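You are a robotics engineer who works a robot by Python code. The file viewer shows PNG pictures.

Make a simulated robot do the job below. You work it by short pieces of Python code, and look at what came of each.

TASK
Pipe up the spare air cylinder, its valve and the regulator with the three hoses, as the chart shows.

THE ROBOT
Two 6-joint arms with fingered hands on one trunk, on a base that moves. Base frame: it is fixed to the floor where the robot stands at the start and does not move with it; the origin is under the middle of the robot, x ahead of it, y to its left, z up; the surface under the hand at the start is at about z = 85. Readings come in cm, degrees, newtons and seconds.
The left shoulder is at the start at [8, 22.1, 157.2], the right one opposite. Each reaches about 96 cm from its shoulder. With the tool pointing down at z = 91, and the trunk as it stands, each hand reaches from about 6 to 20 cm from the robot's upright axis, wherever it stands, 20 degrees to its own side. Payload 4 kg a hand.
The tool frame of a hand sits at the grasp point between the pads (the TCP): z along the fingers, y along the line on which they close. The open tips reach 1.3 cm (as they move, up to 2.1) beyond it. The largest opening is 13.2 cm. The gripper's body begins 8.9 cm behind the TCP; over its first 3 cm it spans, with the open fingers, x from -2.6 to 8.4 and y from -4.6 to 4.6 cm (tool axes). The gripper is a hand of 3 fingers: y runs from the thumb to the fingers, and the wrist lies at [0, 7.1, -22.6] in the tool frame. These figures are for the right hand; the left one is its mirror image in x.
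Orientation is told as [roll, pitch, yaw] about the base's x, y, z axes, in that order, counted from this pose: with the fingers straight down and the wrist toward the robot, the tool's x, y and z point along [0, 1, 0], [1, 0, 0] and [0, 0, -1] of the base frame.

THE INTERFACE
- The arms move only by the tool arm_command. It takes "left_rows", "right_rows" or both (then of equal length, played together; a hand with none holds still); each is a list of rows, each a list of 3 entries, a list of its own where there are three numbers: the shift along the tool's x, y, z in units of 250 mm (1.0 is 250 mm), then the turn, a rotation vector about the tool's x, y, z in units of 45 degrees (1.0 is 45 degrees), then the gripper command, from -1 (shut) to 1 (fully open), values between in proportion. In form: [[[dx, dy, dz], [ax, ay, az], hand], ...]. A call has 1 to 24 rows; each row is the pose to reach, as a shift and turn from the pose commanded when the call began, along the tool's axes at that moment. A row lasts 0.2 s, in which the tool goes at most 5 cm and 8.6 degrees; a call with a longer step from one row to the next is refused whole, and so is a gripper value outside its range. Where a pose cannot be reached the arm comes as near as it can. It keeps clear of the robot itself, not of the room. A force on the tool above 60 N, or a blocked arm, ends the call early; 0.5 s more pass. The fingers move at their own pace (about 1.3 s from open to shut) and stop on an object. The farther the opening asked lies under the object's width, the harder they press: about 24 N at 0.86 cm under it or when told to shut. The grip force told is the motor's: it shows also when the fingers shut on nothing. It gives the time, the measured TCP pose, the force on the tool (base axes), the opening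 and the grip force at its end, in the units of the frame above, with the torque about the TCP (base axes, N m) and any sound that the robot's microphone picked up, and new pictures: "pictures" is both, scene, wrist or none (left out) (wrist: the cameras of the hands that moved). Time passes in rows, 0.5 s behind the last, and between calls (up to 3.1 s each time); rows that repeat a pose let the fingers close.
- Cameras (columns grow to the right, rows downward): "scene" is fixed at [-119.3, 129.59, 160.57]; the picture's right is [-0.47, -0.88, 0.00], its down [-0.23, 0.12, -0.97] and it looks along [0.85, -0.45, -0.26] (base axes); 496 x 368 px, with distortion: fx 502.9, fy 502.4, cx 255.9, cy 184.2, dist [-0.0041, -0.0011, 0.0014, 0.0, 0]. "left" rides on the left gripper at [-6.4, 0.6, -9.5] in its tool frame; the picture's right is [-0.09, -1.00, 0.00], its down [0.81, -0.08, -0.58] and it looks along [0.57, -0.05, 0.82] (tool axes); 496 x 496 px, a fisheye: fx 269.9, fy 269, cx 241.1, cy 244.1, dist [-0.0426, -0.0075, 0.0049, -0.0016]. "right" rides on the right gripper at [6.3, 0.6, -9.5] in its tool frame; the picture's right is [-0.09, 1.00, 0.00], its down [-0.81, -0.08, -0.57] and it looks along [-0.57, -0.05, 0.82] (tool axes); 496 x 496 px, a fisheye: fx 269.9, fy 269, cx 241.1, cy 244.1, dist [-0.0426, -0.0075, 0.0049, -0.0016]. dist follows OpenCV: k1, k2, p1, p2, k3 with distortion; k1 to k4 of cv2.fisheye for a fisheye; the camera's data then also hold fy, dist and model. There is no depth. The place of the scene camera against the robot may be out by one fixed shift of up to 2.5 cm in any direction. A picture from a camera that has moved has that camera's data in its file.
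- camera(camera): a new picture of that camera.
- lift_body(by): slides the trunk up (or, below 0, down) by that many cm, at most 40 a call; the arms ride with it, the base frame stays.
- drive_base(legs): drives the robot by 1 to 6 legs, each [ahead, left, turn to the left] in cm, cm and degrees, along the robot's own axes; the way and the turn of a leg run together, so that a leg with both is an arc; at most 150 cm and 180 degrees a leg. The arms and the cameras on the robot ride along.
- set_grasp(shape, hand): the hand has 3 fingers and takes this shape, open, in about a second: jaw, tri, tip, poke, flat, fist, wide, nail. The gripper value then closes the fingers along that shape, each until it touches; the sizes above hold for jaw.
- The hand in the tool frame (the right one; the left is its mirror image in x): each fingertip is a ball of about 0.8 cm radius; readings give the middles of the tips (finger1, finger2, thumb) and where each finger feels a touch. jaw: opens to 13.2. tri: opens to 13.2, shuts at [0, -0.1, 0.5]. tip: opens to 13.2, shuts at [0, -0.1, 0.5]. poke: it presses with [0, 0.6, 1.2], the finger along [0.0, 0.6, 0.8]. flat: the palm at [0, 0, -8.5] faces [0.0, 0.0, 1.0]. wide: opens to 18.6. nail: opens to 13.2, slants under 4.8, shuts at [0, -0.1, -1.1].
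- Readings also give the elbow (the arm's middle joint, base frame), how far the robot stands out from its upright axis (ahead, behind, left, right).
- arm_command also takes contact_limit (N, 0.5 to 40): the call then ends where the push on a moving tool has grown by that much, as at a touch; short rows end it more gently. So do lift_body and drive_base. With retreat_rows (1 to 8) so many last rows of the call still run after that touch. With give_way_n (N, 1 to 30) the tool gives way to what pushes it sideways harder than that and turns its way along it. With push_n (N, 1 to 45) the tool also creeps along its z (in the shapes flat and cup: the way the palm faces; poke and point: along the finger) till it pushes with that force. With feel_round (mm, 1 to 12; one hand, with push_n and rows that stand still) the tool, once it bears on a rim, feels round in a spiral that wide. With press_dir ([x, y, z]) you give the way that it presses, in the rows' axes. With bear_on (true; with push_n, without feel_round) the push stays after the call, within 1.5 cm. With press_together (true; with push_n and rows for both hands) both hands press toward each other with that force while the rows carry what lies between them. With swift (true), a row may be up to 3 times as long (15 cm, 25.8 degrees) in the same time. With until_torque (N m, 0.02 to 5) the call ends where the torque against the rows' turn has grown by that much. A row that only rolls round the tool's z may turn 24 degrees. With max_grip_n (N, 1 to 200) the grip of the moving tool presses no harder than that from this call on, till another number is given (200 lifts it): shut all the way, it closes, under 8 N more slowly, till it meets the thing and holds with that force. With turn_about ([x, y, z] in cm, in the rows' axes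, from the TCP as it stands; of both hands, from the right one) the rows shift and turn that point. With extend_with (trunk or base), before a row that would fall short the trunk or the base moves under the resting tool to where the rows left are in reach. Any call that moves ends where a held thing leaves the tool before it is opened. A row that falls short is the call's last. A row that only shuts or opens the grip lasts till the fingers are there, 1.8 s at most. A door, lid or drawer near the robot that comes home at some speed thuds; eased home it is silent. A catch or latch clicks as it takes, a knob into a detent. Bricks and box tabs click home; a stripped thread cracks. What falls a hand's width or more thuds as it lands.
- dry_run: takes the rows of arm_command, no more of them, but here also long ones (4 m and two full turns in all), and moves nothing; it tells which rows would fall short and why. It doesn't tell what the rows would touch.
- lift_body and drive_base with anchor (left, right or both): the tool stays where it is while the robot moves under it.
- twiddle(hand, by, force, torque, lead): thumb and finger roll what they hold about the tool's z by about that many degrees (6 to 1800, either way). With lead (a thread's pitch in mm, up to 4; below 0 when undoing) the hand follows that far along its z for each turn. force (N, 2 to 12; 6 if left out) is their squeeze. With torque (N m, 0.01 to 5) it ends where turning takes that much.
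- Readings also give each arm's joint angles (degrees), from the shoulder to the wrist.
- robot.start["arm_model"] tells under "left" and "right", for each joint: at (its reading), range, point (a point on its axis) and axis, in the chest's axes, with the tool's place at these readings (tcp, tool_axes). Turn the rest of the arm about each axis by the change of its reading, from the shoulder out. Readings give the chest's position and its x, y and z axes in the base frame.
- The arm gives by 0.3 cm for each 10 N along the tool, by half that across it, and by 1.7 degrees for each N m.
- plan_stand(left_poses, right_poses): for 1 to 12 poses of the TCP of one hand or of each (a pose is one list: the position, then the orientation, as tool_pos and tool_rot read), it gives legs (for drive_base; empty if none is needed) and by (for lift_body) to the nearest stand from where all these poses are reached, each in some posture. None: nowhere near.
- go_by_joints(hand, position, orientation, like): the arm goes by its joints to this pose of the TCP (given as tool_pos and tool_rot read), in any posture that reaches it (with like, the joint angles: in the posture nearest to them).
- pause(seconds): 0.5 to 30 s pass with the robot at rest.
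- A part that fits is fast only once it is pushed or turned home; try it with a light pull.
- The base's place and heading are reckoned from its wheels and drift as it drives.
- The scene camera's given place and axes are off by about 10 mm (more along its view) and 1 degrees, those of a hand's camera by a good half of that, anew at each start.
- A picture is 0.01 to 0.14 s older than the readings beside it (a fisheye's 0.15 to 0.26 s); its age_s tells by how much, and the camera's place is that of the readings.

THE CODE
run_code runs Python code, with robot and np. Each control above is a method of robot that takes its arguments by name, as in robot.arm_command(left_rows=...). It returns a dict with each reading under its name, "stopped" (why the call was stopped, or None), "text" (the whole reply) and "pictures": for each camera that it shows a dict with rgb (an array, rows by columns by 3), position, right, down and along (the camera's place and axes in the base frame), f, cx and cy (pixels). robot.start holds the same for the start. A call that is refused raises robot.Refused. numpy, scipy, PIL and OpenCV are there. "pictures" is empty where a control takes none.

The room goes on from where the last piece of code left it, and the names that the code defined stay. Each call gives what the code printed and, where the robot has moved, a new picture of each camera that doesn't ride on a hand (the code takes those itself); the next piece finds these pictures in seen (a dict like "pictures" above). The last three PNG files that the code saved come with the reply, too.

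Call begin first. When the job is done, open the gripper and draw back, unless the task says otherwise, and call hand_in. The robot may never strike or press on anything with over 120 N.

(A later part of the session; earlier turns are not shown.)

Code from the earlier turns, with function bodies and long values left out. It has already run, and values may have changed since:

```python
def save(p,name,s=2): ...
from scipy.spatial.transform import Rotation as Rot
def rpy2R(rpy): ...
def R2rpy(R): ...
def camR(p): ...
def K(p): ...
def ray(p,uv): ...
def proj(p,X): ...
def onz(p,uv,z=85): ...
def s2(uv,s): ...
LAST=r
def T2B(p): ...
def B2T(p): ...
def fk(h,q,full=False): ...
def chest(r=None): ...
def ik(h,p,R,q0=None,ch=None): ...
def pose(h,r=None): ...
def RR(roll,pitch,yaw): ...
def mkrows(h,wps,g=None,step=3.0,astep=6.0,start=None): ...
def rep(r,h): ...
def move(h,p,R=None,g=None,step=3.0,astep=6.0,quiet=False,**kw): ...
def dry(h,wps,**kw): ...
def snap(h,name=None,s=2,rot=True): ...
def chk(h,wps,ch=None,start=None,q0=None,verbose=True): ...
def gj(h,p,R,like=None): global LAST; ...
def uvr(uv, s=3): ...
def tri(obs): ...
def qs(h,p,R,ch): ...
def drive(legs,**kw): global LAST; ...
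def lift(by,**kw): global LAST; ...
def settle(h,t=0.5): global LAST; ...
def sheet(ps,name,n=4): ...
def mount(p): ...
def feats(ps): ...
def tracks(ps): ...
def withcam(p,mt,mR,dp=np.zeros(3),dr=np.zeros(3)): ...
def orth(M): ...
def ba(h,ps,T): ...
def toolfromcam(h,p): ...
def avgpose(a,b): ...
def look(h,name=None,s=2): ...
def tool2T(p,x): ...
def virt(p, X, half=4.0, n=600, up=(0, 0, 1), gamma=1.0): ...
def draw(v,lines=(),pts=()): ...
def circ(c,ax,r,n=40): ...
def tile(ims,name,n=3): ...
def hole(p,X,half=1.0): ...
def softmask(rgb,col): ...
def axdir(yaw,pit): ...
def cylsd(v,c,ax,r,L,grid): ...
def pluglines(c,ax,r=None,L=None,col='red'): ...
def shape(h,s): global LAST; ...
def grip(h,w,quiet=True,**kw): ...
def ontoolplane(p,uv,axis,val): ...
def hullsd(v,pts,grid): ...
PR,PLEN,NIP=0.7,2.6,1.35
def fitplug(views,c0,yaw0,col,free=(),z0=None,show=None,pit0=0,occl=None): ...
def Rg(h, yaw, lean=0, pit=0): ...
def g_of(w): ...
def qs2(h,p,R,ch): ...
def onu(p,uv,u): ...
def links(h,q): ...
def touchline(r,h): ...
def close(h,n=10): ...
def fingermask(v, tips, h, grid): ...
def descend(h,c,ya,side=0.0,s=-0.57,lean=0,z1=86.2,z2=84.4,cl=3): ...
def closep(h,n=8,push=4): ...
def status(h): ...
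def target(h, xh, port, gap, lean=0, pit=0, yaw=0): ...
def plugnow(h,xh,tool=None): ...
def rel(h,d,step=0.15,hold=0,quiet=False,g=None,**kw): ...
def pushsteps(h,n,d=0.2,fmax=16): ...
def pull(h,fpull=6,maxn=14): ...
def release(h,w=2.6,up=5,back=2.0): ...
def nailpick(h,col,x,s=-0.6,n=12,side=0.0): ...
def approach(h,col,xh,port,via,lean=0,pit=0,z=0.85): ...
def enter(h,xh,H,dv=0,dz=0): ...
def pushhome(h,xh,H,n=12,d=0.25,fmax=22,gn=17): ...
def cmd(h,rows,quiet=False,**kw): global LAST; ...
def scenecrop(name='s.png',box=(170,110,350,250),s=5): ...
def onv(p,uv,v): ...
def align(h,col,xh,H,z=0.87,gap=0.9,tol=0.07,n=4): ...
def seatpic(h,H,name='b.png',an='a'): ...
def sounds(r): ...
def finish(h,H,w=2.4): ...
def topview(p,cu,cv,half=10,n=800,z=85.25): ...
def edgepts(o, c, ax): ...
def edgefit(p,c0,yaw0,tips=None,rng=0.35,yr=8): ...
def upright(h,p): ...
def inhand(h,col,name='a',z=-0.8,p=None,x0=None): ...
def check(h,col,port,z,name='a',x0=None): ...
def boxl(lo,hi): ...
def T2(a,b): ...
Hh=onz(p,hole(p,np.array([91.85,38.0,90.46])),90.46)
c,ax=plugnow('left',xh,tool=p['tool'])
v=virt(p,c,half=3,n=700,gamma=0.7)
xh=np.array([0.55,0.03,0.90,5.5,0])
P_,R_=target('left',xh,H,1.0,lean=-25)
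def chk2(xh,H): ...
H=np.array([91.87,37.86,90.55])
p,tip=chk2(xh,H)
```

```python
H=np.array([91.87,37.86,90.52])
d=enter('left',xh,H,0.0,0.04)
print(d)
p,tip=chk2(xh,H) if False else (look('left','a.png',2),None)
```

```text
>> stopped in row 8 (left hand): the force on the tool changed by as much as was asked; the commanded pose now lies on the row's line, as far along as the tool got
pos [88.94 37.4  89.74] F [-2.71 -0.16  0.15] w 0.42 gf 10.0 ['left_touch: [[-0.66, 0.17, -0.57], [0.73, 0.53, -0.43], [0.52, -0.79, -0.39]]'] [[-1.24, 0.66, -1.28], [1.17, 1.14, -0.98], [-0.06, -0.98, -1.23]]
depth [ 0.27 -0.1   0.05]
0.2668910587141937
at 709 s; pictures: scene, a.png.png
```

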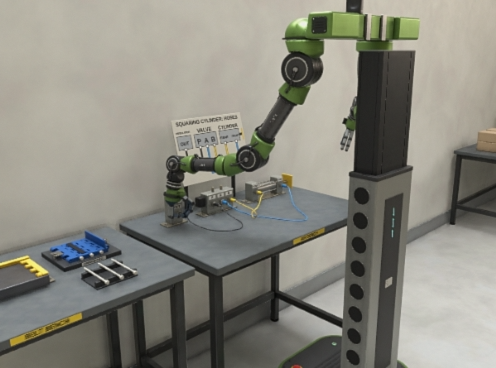

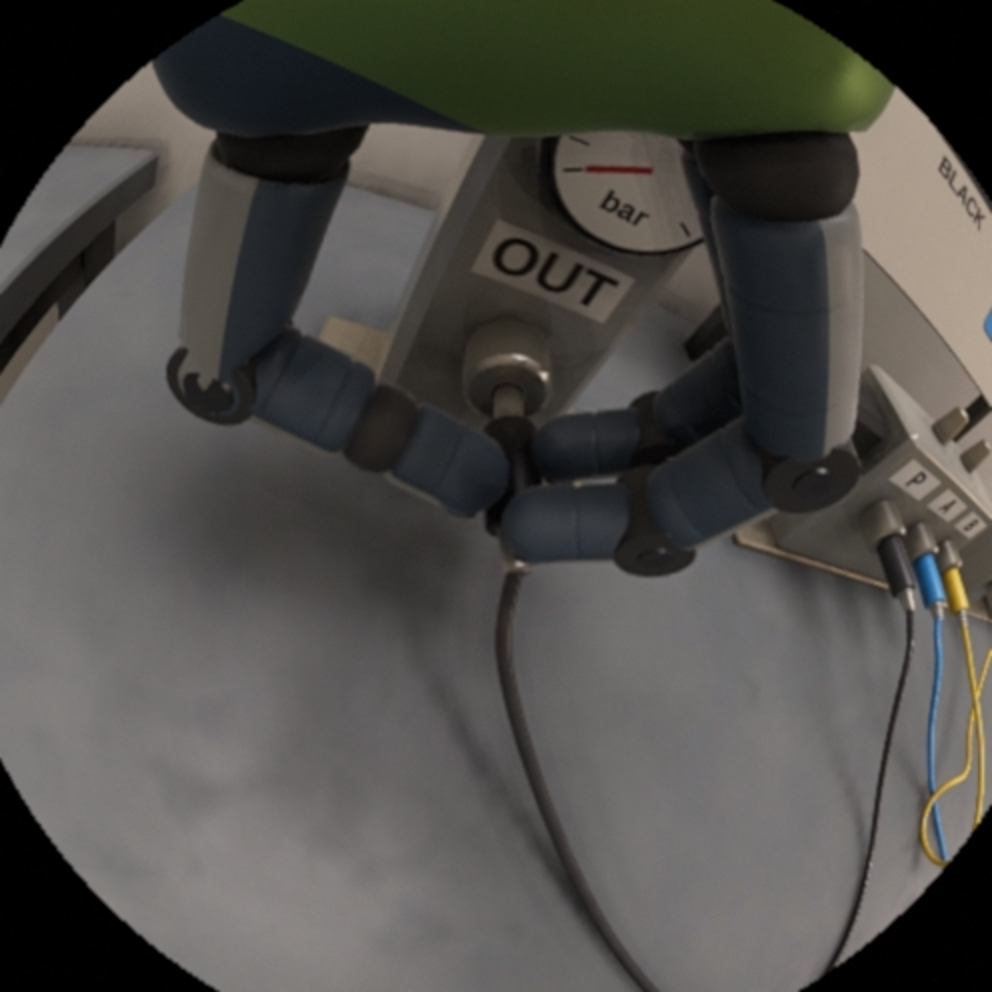

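```python
v=virt(p,H-[1.2,0,0],half=3.2,n=900,gamma=0.6,up=(0,0.42,0.9))
tile([draw(v,[(circ(H,np.array([1,0,0.]),0.36),'yellow')])],'b.png',1)
scenecrop(box=(150,160,230,240),s=10)
print(LAST['text'] if 'text' in LAST else LAST.keys())
```

```text
time: 708.8
left_tool_pos: [73.79, 62.16, 89.74]
left_tool_rot: [2.6, -24.7, -78.9]
left_ft_force: [-2.4, -1.5, 0.5]
left_mean force: [-2.54, -0.96, 0.15]
left_ft_torque: [0.02, 0.0, 0.01]
left_gripper_width: 0.42
left_grip_force: 10.0
left_shape: nail
left_fingertips: [[-1.24, 0.66, -1.28], [1.17, 1.14, -0.98], [-0.06, -0.98, -1.23]]
left_touch: [[-0.66, 0.17, -0.57], [0.73, 0.53, -0.43], [0.52, -0.79, -0.39]]
left_joint angles: [19.5, 24.7, 0.0, 61.3, -13.2, -77.6, -112.4]
left_elbow: [44.92, 44.56, 119.49]
right_tool_pos: [82.84, -26.61, 111.01]
right_tool_rot: [-17.9, 0.2, 147.4]
right_ft_force: [-0.8, -0.4, -0.3]
right_mean force: [0.08, -0.35, 0.14]
right_ft_torque: [0.0, -0.01, 0.01]
right_gripper_width: 13.19
right_grip_force: 0.1
right_shape: nail
right_fingertips: [[1.24, 7.4, 0.56], [-1.22, 7.48, 0.42], [0.01, -7.58, 0.41]]
right_joint angles: [50.4, 4.2, 0.0, 123.1, 14.1, -85.9, -169.6]
right_elbow: [48.24, -12.52, 114.6]
trunk travel left (down, up): [-77.2, 6.8]
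robot x, y, heading: [27.98, 10.16, 17.5]
stands out: [63.6, 29.0, 46.7, 59.0]
chest position: [28.68, 9.76, 151.85]
chest axes: [[0.9545, 0.2981, -0.0019], [-0.2981, 0.9545, 0.0002], [0.0018, 0.0004, 1.0]]
at 709 s; pictures: b.png, s.png
```

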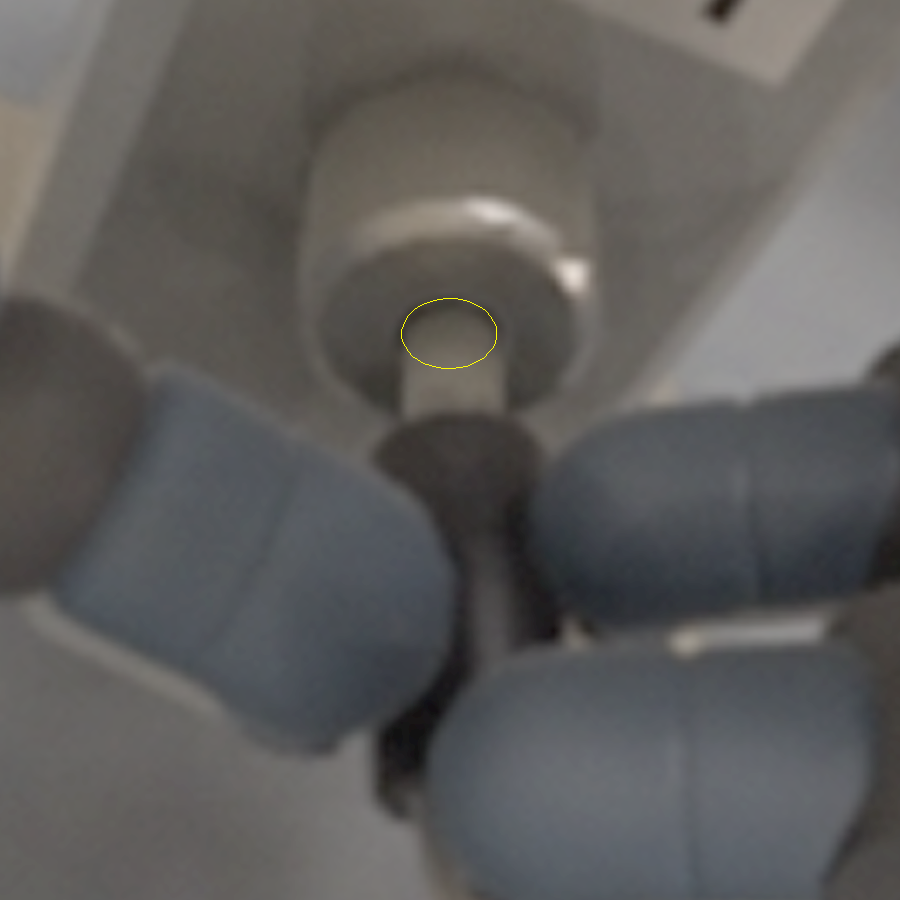

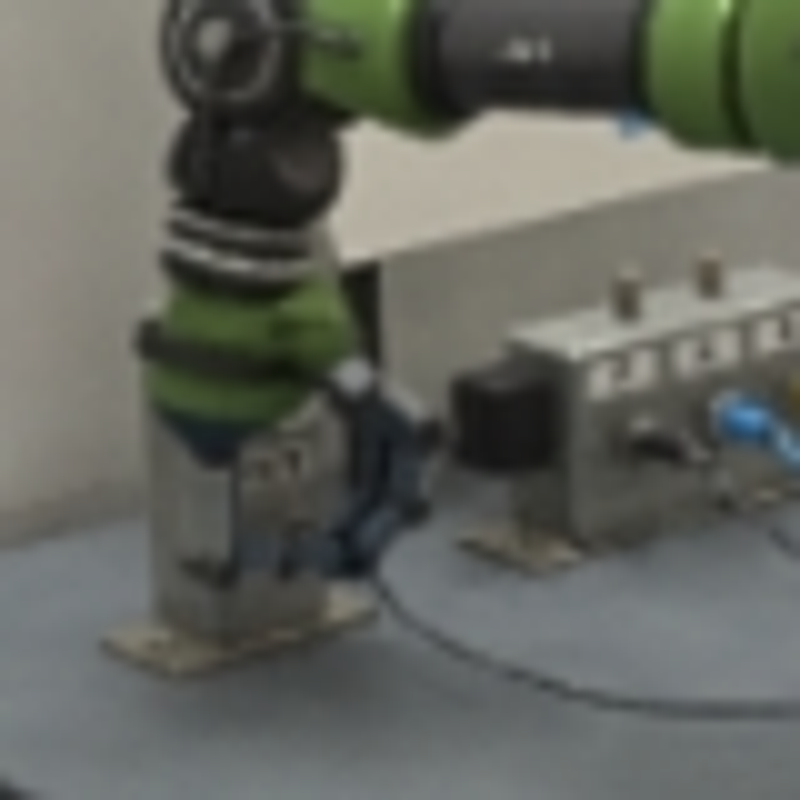

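```python
ims=[]
for xx in ([0.4,0.1,0.41,5.5,8],[0.3,0.1,0.41,5.5,14],[0.2,0.1,0.41,5.5,20],[0.3,0.1,0.41,5.5,-8]):
    xx=np.array(xx)
    c,ax=plugnow('left',xx,tool=p['tool']); tip=c+ax*(PLEN/2+NIP)
    print(xx,'tip-H',tip-H,ax)
    v=virt(p,H-[2.2,0,0.3],half=3.2,n=600,gamma=0.6,up=(0,0.42,0.9))
    ims.append(draw(v,pluglines(c,ax)))
tile(ims,'b.png',2)
print(PLEN,NIP)
```

```text
[0.4  0.1  0.41 5.5  8.  ] tip-H [ 0.04 -0.03 -0.12] [0.99 0.06 0.13]
[ 0.3   0.1   0.41  5.5  14.  ] tip-H [-0.12  0.09  0.12] [0.97 0.1  0.22]
[ 0.2   0.1   0.41  5.5  20.  ] tip-H [-0.3   0.21  0.36] [0.94 0.14 0.31]
[ 0.3   0.1   0.41  5.5  -8.  ] tip-H [-0.06 -0.33 -0.79] [ 0.99 -0.06 -0.13]
2.6 1.35
at 709 s; pictures: b.png
```

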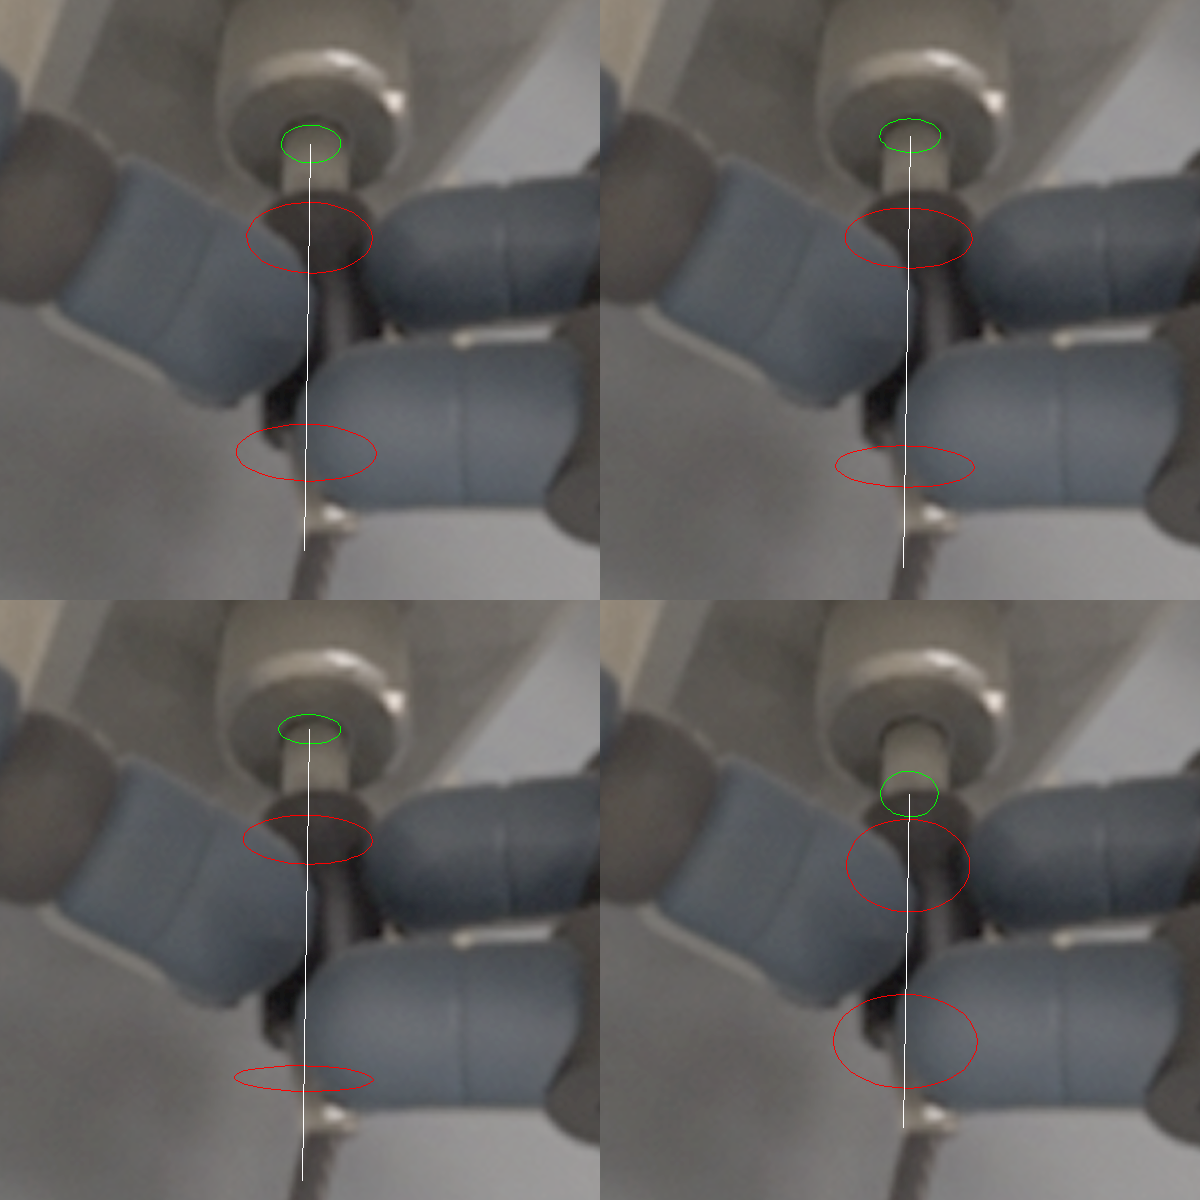

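```python
ims=[]
tp,tR=p['tool']
Rl=Rot.from_euler('x',-25,degrees=True).as_matrix()
upv=-tR[:,2]; upv=upv-np.array([1,0,0])*upv[0]; upv/=np.linalg.norm(upv); lv=np.cross(upv,[1,0,0]); print(upv,lv)
for pit,d in ((5,0.3),(10,0.25),(15,0.2),(20,0.15),(25,0.1),(15,0.4)):
    a=np.radians(pit); ax=np.array([1,0,0])*np.cos(a)+upv*np.sin(a)+lv*0.04; ax/=np.linalg.norm(ax)
    tip=H+ax*d; c=tip-ax*(PLEN/2+NIP)
    print(pit,d,'in tool',tR.T@(c-tp))
    v=virt(p,H-[2.2,0,0.3],half=3.2,n=500,gamma=0.6,up=(0,0.42,0.9))
    ims.append(draw(v,pluglines(c,ax)))
tile(ims,'b.png',3)
```

```text
[0.   0.42 0.91] [ 0.    0.91 -0.42]
5 0.3 in tool [ 0.66 -0.   -0.7 ]
10 0.25 in tool [ 0.64  0.   -0.48]
15 0.2 in tool [ 0.63  0.01 -0.27]
20 0.15 in tool [ 0.65  0.01 -0.05]
25 0.1 in tool [0.69 0.   0.18]
15 0.4 in tool [ 0.83 -0.02 -0.32]
at 709 s; pictures: b.png
```

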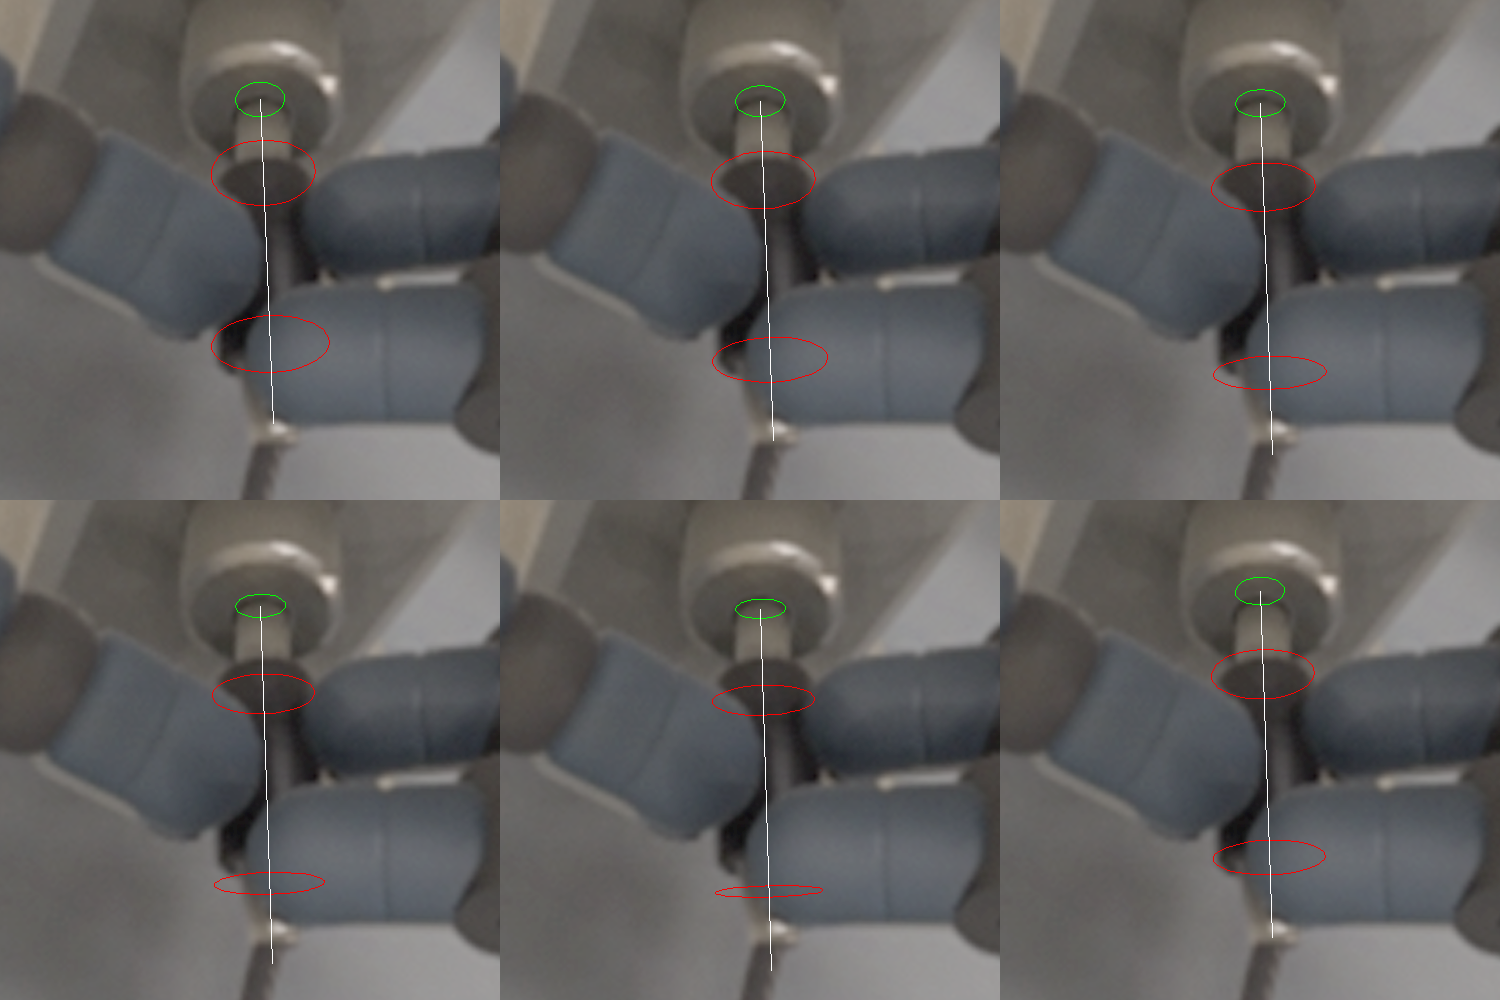

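```python
rel('left',upv*0.45+[0.05,0,0],step=0.12,hold=2,quiet=True)
status('left')
p=look('left','a.png',2)
v=virt(p,H-[1.8,0,0],half=3.2,n=800,gamma=0.6,up=(0,0.42,0.9))
tile([draw(v,[(circ(H,np.array([1,0,0.]),0.36),'yellow')])],'b.png',1)
```

```text
pos [88.91 37.58 90.1 ] F [-2.49 -0.48 -0.64] w 0.4 gf 9.7 ['left_touch: [[-0.66, 0.18, -0.76], [0.65, 0.73, -0.34], [0.42, -0.65, -0.38]]'] [[-1.21, 0.54, -1.36], [1.28, 0.96, -1.05], [-0.06, -0.98, -1.23]]
at 710 s; pictures: scene, a.png.png, b.png
```

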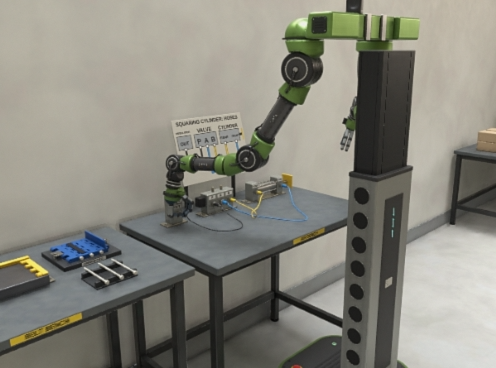

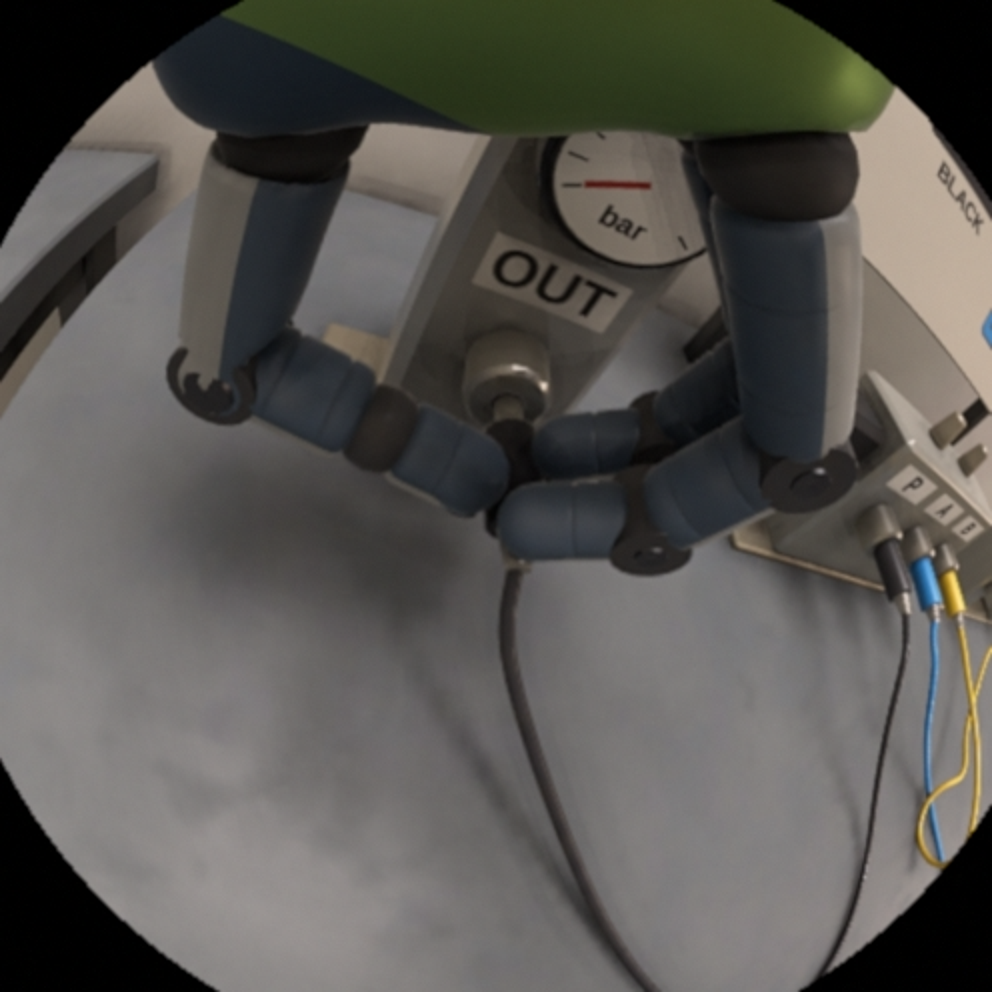

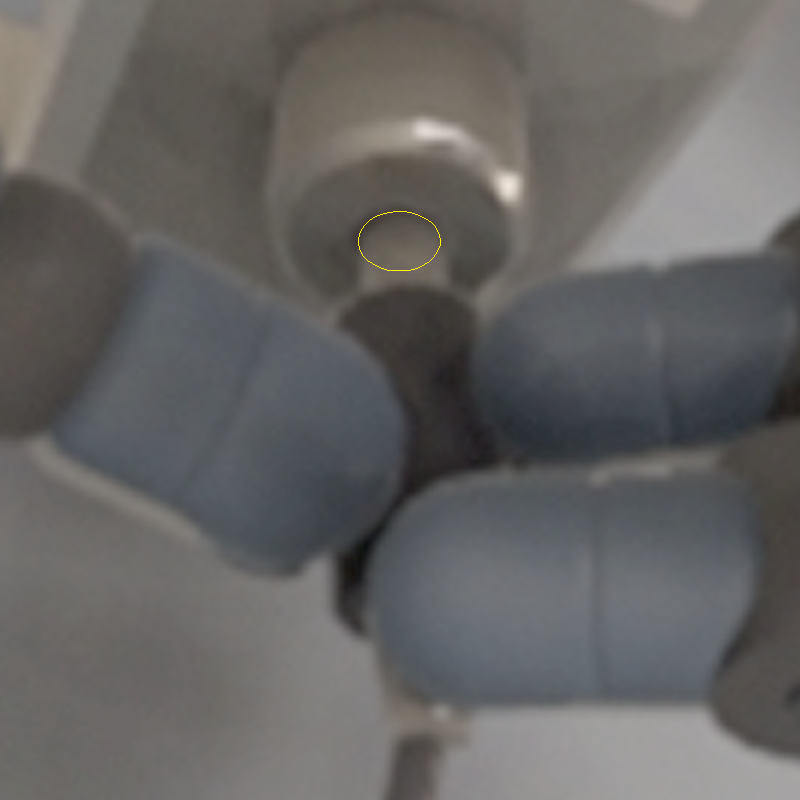

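```python
def stp(d,hold=3):
    r=rel('left',d,step=0.12,hold=hold,quiet=True)
    status('left'); s_=sounds(r)
    if s_: print('   SOUND',s_)
    return r
def zoom():
    global p
    p=look('left','a.png',2)
    v=virt(p,H-[1.8,0,0],half=3.2,n=800,gamma=0.6,up=(0,0.42,0.9))
    tile([draw(v,[(circ(H,np.array([1,0,0.]),0.36),'yellow')])],'b.png',1)
stp(upv*0.12+[0.12,0,0])
stp([0.15,0,0])
zoom()
```

```text
pos [88.92 37.71 90.15] F [-3.35 -0.83 -0.9 ] w 0.33 gf 10.3 ['left_touch: [[-0.76, 0.18, -0.6], [0.66, 0.55, -0.24], [0.45, -0.63, -0.39]]'] [[-1.21, 0.54, -1.36], [1.28, 0.96, -1.05], [-0.06, -0.98, -1.23]]
pos [88.98 37.6  90.19] F [-5.19 -0.19 -0.5 ] w 0.34 gf 9.7 ['left_touch: [[-0.68, 0.07, -0.55], [0.67, 0.64, -0.35], [0.57, -0.77, -0.4]]'] [[-1.21, 0.54, -1.36], [1.28, 0.96, -1.05], [-0.06, -0.98, -1.23]]
at 713 s; pictures: scene, a.png.png, b.png
```

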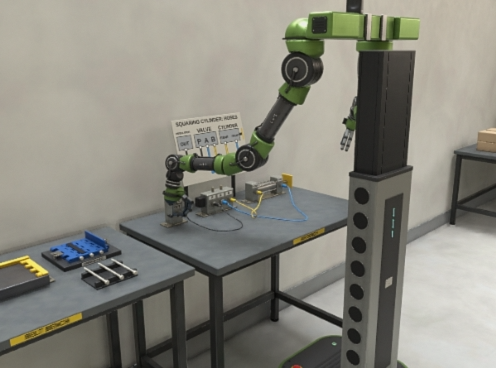

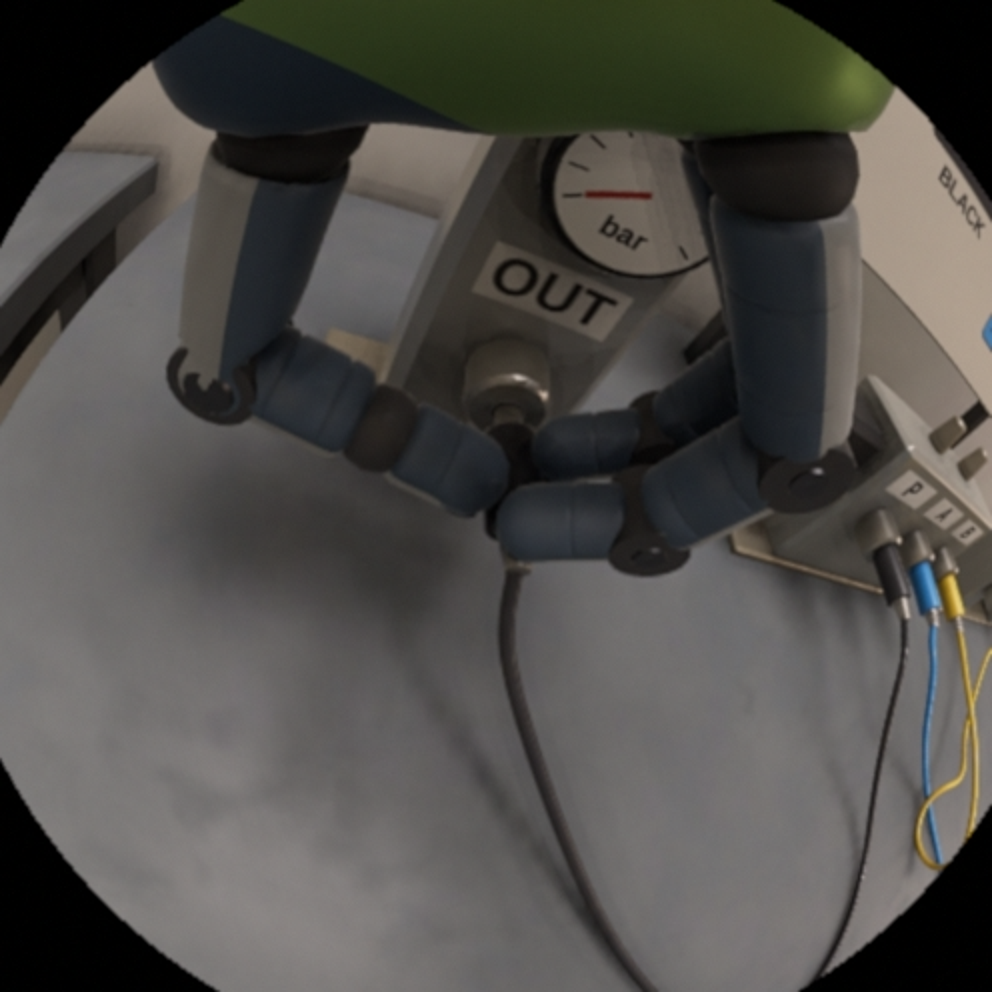

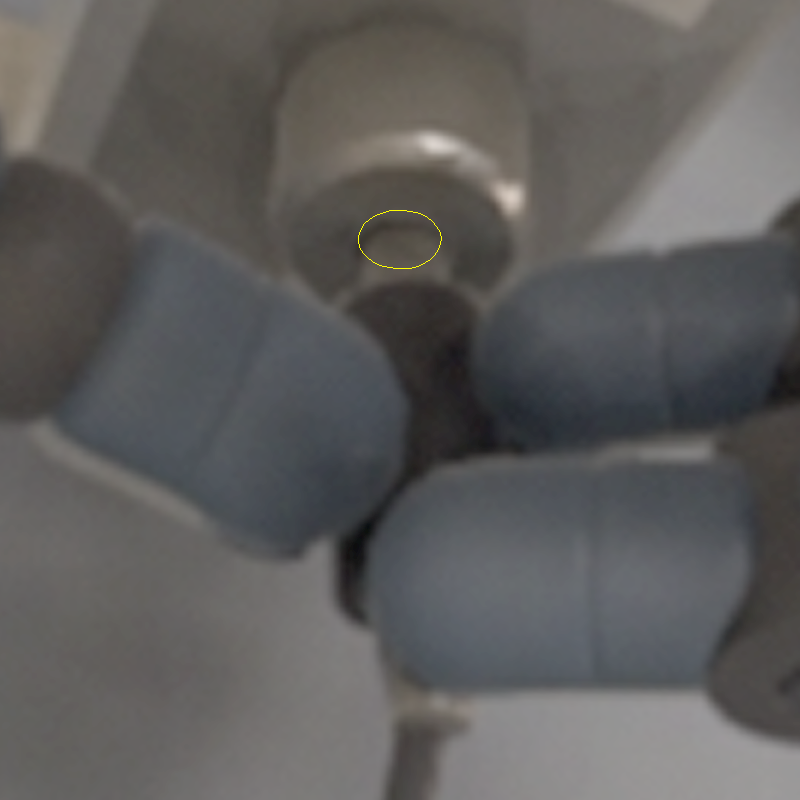

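```python
for i in range(5):
    r=stp([0.2,0,0])
    F=B2T(np.array(r['left_mean force'])) if 'left_mean force' in r else B2T(np.array(r['left_ft_force']))
    if sounds(r) or r['stopped'] or r['left_gripper_width']<0.15 or F[0]<-13: break
zoom()
```

```text
pos [89.34 37.7  90.37] F [-6.57  0.31  0.78] w 0.24 gf 10.0 ['left_touch: [[-0.71, 0.1, -0.57], [0.68, 0.71, -0.28], [0.56, -0.73, -0.31]]'] [[-1.16, 0.64, -1.27], [1.25, 1.17, -0.96], [-0.06, -0.98, -1.23]]
pos [89.34 37.71 90.35] F [-8.91  1.2   1.16] w 0.24 gf 10.2 ['left_touch: [[-0.68, 0.12, -0.5], [0.77, 0.75, -0.24], [0.58, -0.71, -0.41]]'] [[-1.16, 0.64, -1.27], [1.25, 1.17, -0.96], [0.04, -0.84, -1.42]]
pos [89.36 37.72 90.34] F [-13.01   0.45   2.38] w 0.24 gf 10.4 ['left_touch: [[-0.65, 0.12, -0.47], [0.65, 0.69, -0.23], [0.46, -0.68, -0.29]]'] [[-1.16, 0.64, -1.27], [1.25, 1.17, -0.96], [0.04, -0.84, -1.42]]
at 716 s; pictures: scene, a.png.png, b.png
```

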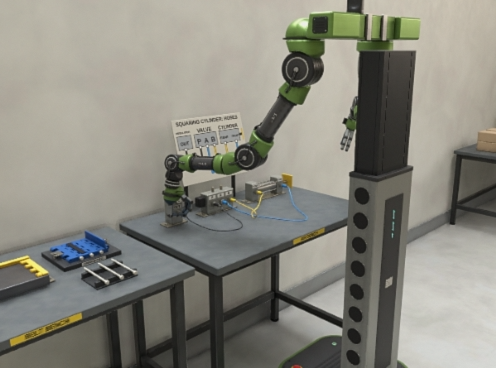

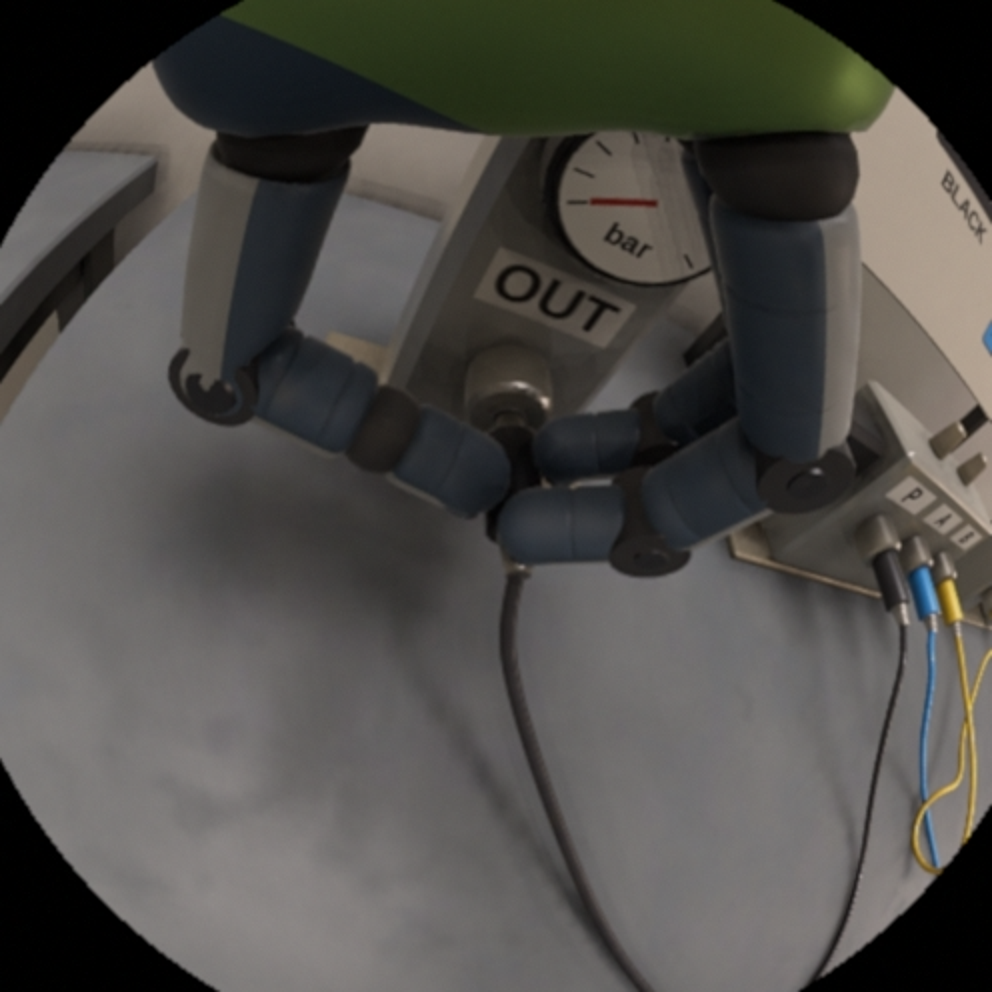

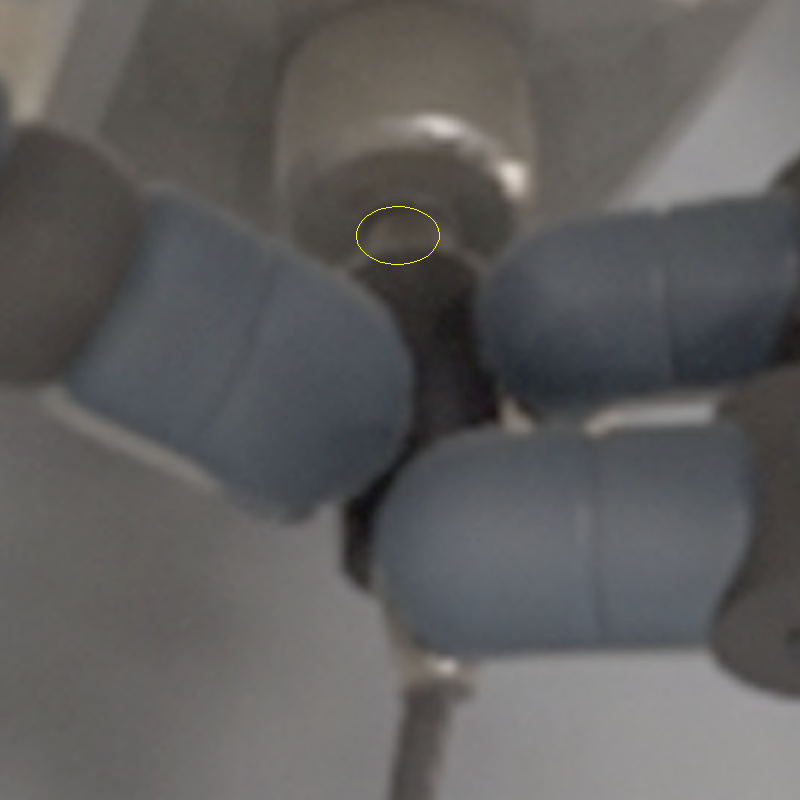

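```python
for i in range(4):
    r=stp(np.array([0.13,0,0])+(upv*0.05 if i<2 else 0))
    F=B2T(np.array(r['left_mean force'])) if 'left_mean force' in r else B2T(np.array(r['left_ft_force']))
    if sounds(r) or r['stopped'] or r['left_gripper_width']<0.1 or F[0]<-18: break
zoom()
```

```text
pos [89.38 37.81 90.27] F [-15.02   1.02   3.01] w 0.32 gf 9.9 ['left_touch: [[-0.67, 0.11, -0.67], [0.69, 0.76, -0.19], [0.5, -0.49, -0.49]]'] [[-1.16, 0.64, -1.27], [1.25, 1.17, -0.96], [0.04, -0.84, -1.42]]
pos [89.58 37.75 90.26] F [-14.68   1.18   2.06] w 0.32 gf 9.8 ['left_touch: [[-0.65, 0.12, -0.61], [0.67, 0.72, -0.18], [0.53, -0.6, -0.47]]'] [[-1.24, 0.64, -1.29], [1.25, 1.17, -0.96], [0.04, -0.84, -1.42]]
pos [89.61 37.75 90.26] F [-14.62   1.4    1.99] w 0.32 gf 9.7 ['left_touch: [[-0.67, 0.04, -0.65], [0.71, 0.65, -0.24], [0.53, -0.68, -0.35]]'] [[-1.22, 0.65, -1.14], [1.25, 1.17, -0.96], [0.04, -0.84, -1.42]]
  >> heard: snap
pos [89.97 37.85 90.32] F [-11.26   1.67   1.06] w 0.3 gf 10.0 ['left_touch: [[-0.7, -0.07, -0.55], [0.71, 0.62, -0.15], [0.45, -0.74, -0.29]]'] [[-1.22, 0.65, -1.14], [1.25, 1.17, -0.96], [0.04, -0.84, -1.42]]
   SOUND ['heard: snap']
at 720 s; pictures: scene, a.png.png, b.png
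```

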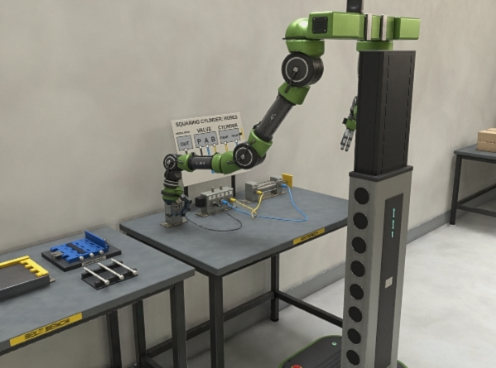

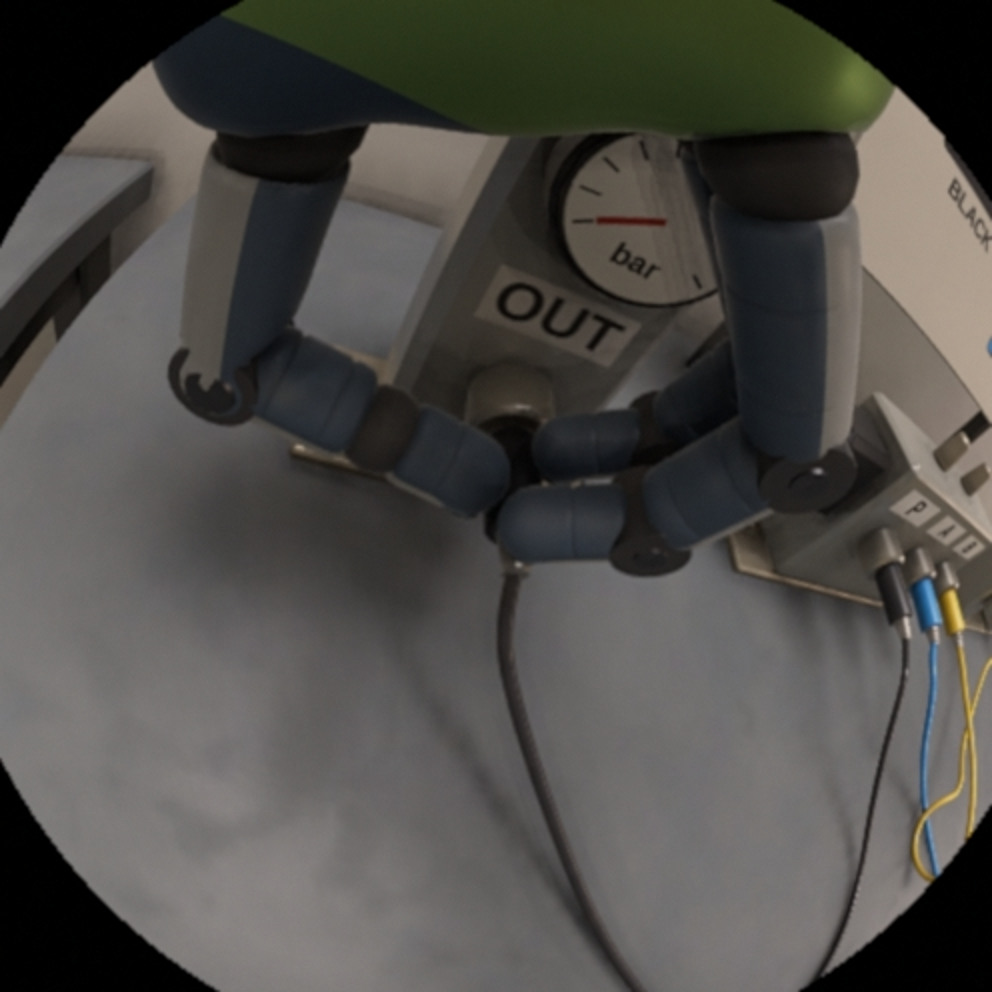

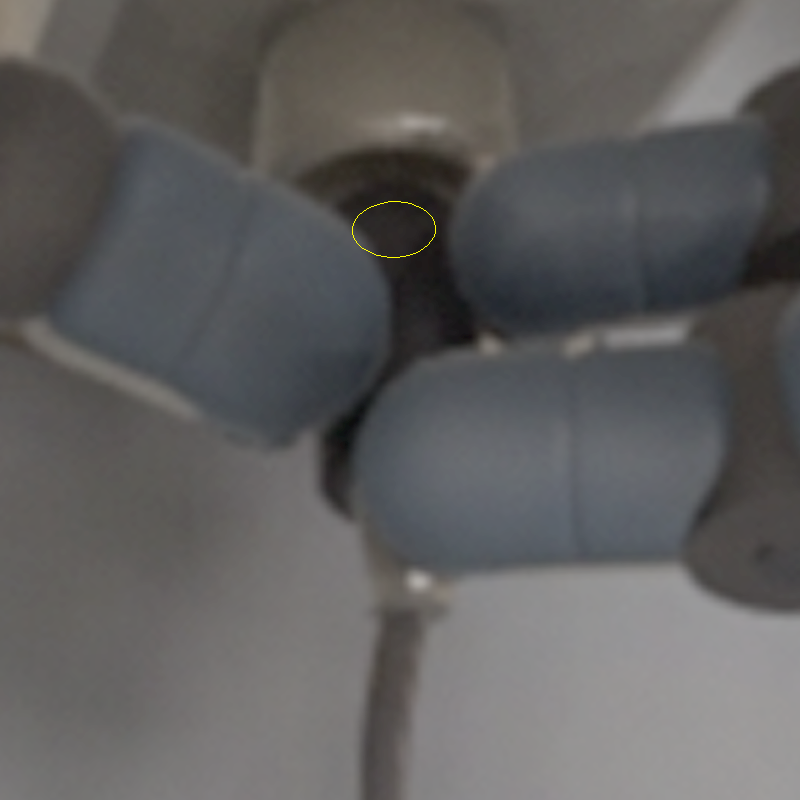

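```python
r=stp([0.15,0,0])
r=stp([0.1,0,0])
ok=finish('left',H); print(ok)
p=look('left','a.png',2)
```

```text
pos [89.99 37.83 90.32] F [-12.61   2.69   1.23] w 0.31 gf 10.4 ['left_touch: [[-0.66, 0.09, -0.55], [0.67, 0.59, -0.2], [0.53, -0.68, -0.31]]'] [[-1.22, 0.65, -1.14], [1.18, 1.13, -1.01], [0.04, -0.84, -1.42]]
pos [90.   37.85 90.33] F [-15.84   2.49   2.61] w 0.31 gf 10.1 ['left_touch: [[-0.6, -0.03, -0.58], [0.71, 0.67, -0.11], [0.49, -0.65, -0.3]]'] [[-1.22, 0.65, -1.14], [1.18, 1.13, -1.01], [0.02, -0.99, -1.36]]
0 [89.99 37.84 90.34] F [-4.8   2.55  1.14] []
  >> stopped in row 5 (left hand): the held thing left the tool; the commanded pose is now the measured one
1 [89.61 37.93 90.47] F [1.91 2.66 0.45] []
moved 0.3842517067692057
pos [89.8  38.08 90.57] F [0.22 0.09 0.17] w 2.48 gf 0.0 [] [[-1.2, 2.0, -1.12], [1.18, 1.99, -1.12], [0.02, -2.1, -1.22]]
True
at 732 s; pictures: scene, a.png.png
```

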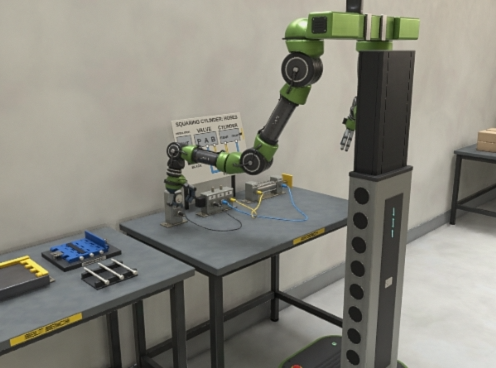

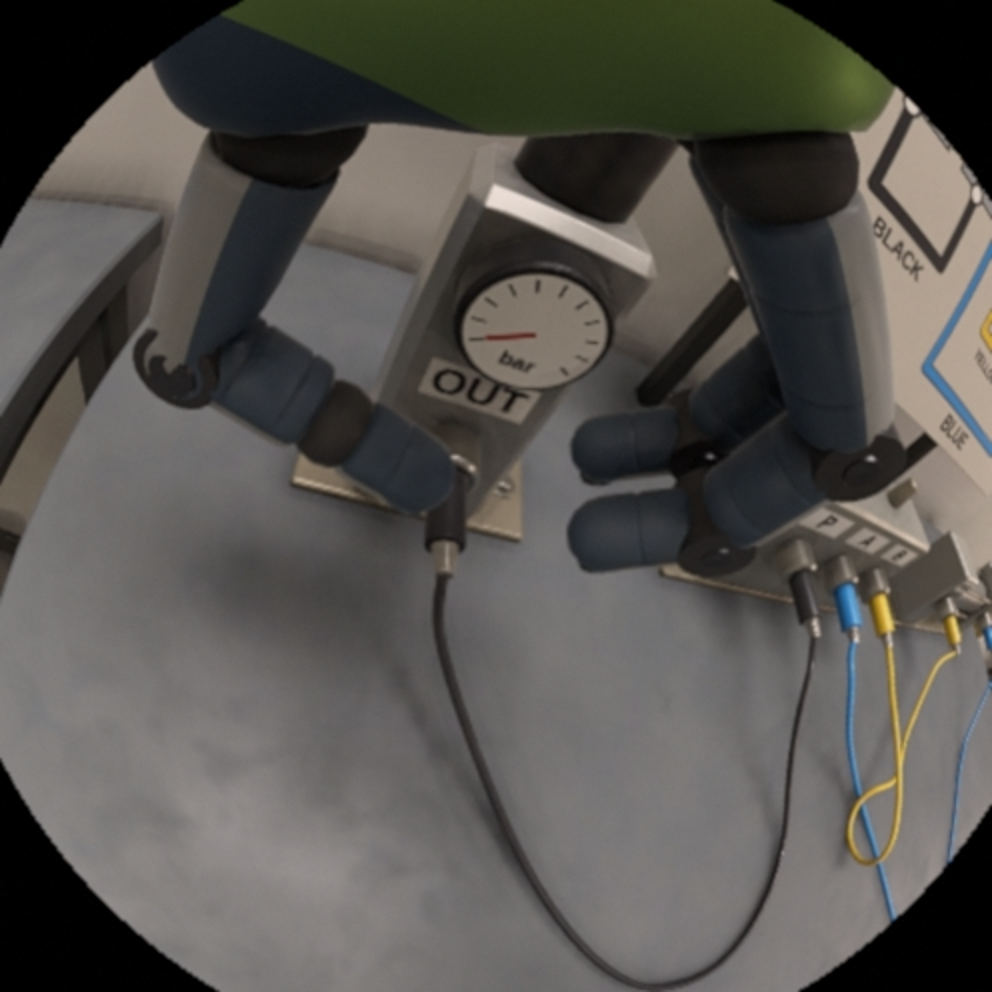

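```python
grip('left',2.8)
R_=Rg('left',0,-25)
ax=np.array([1,0,0.]); upv=-R_[:,2]
Hs=np.array([91.87,37.84,90.50])
Pg=Hs-ax*2.1-upv*0.95
move('left',Pg+upv*2.5-ax*0.2,R_,step=1.0,quiet=True,contact_limit=4)
settle('left',0.5)
p=look('left','a.png',2)
v=virt(p,Hs-[1.3,0,0],half=3.2,n=800,gamma=0.6,up=(0,0.42,0.9))
tile([draw(v,pluglines(Hs-ax*1.3,ax))],'b.png',1)
status('left')
```

```text
pos [89.51 38.42 91.81] F [ 0.26  0.18 -0.05] w 2.82 gf 0.1 [] [[-1.24, 2.23, -1.13], [1.27, 2.22, -1.12], [-0.05, -2.34, -1.23]]
at 735 s; pictures: scene, a.png.png, b.png
```

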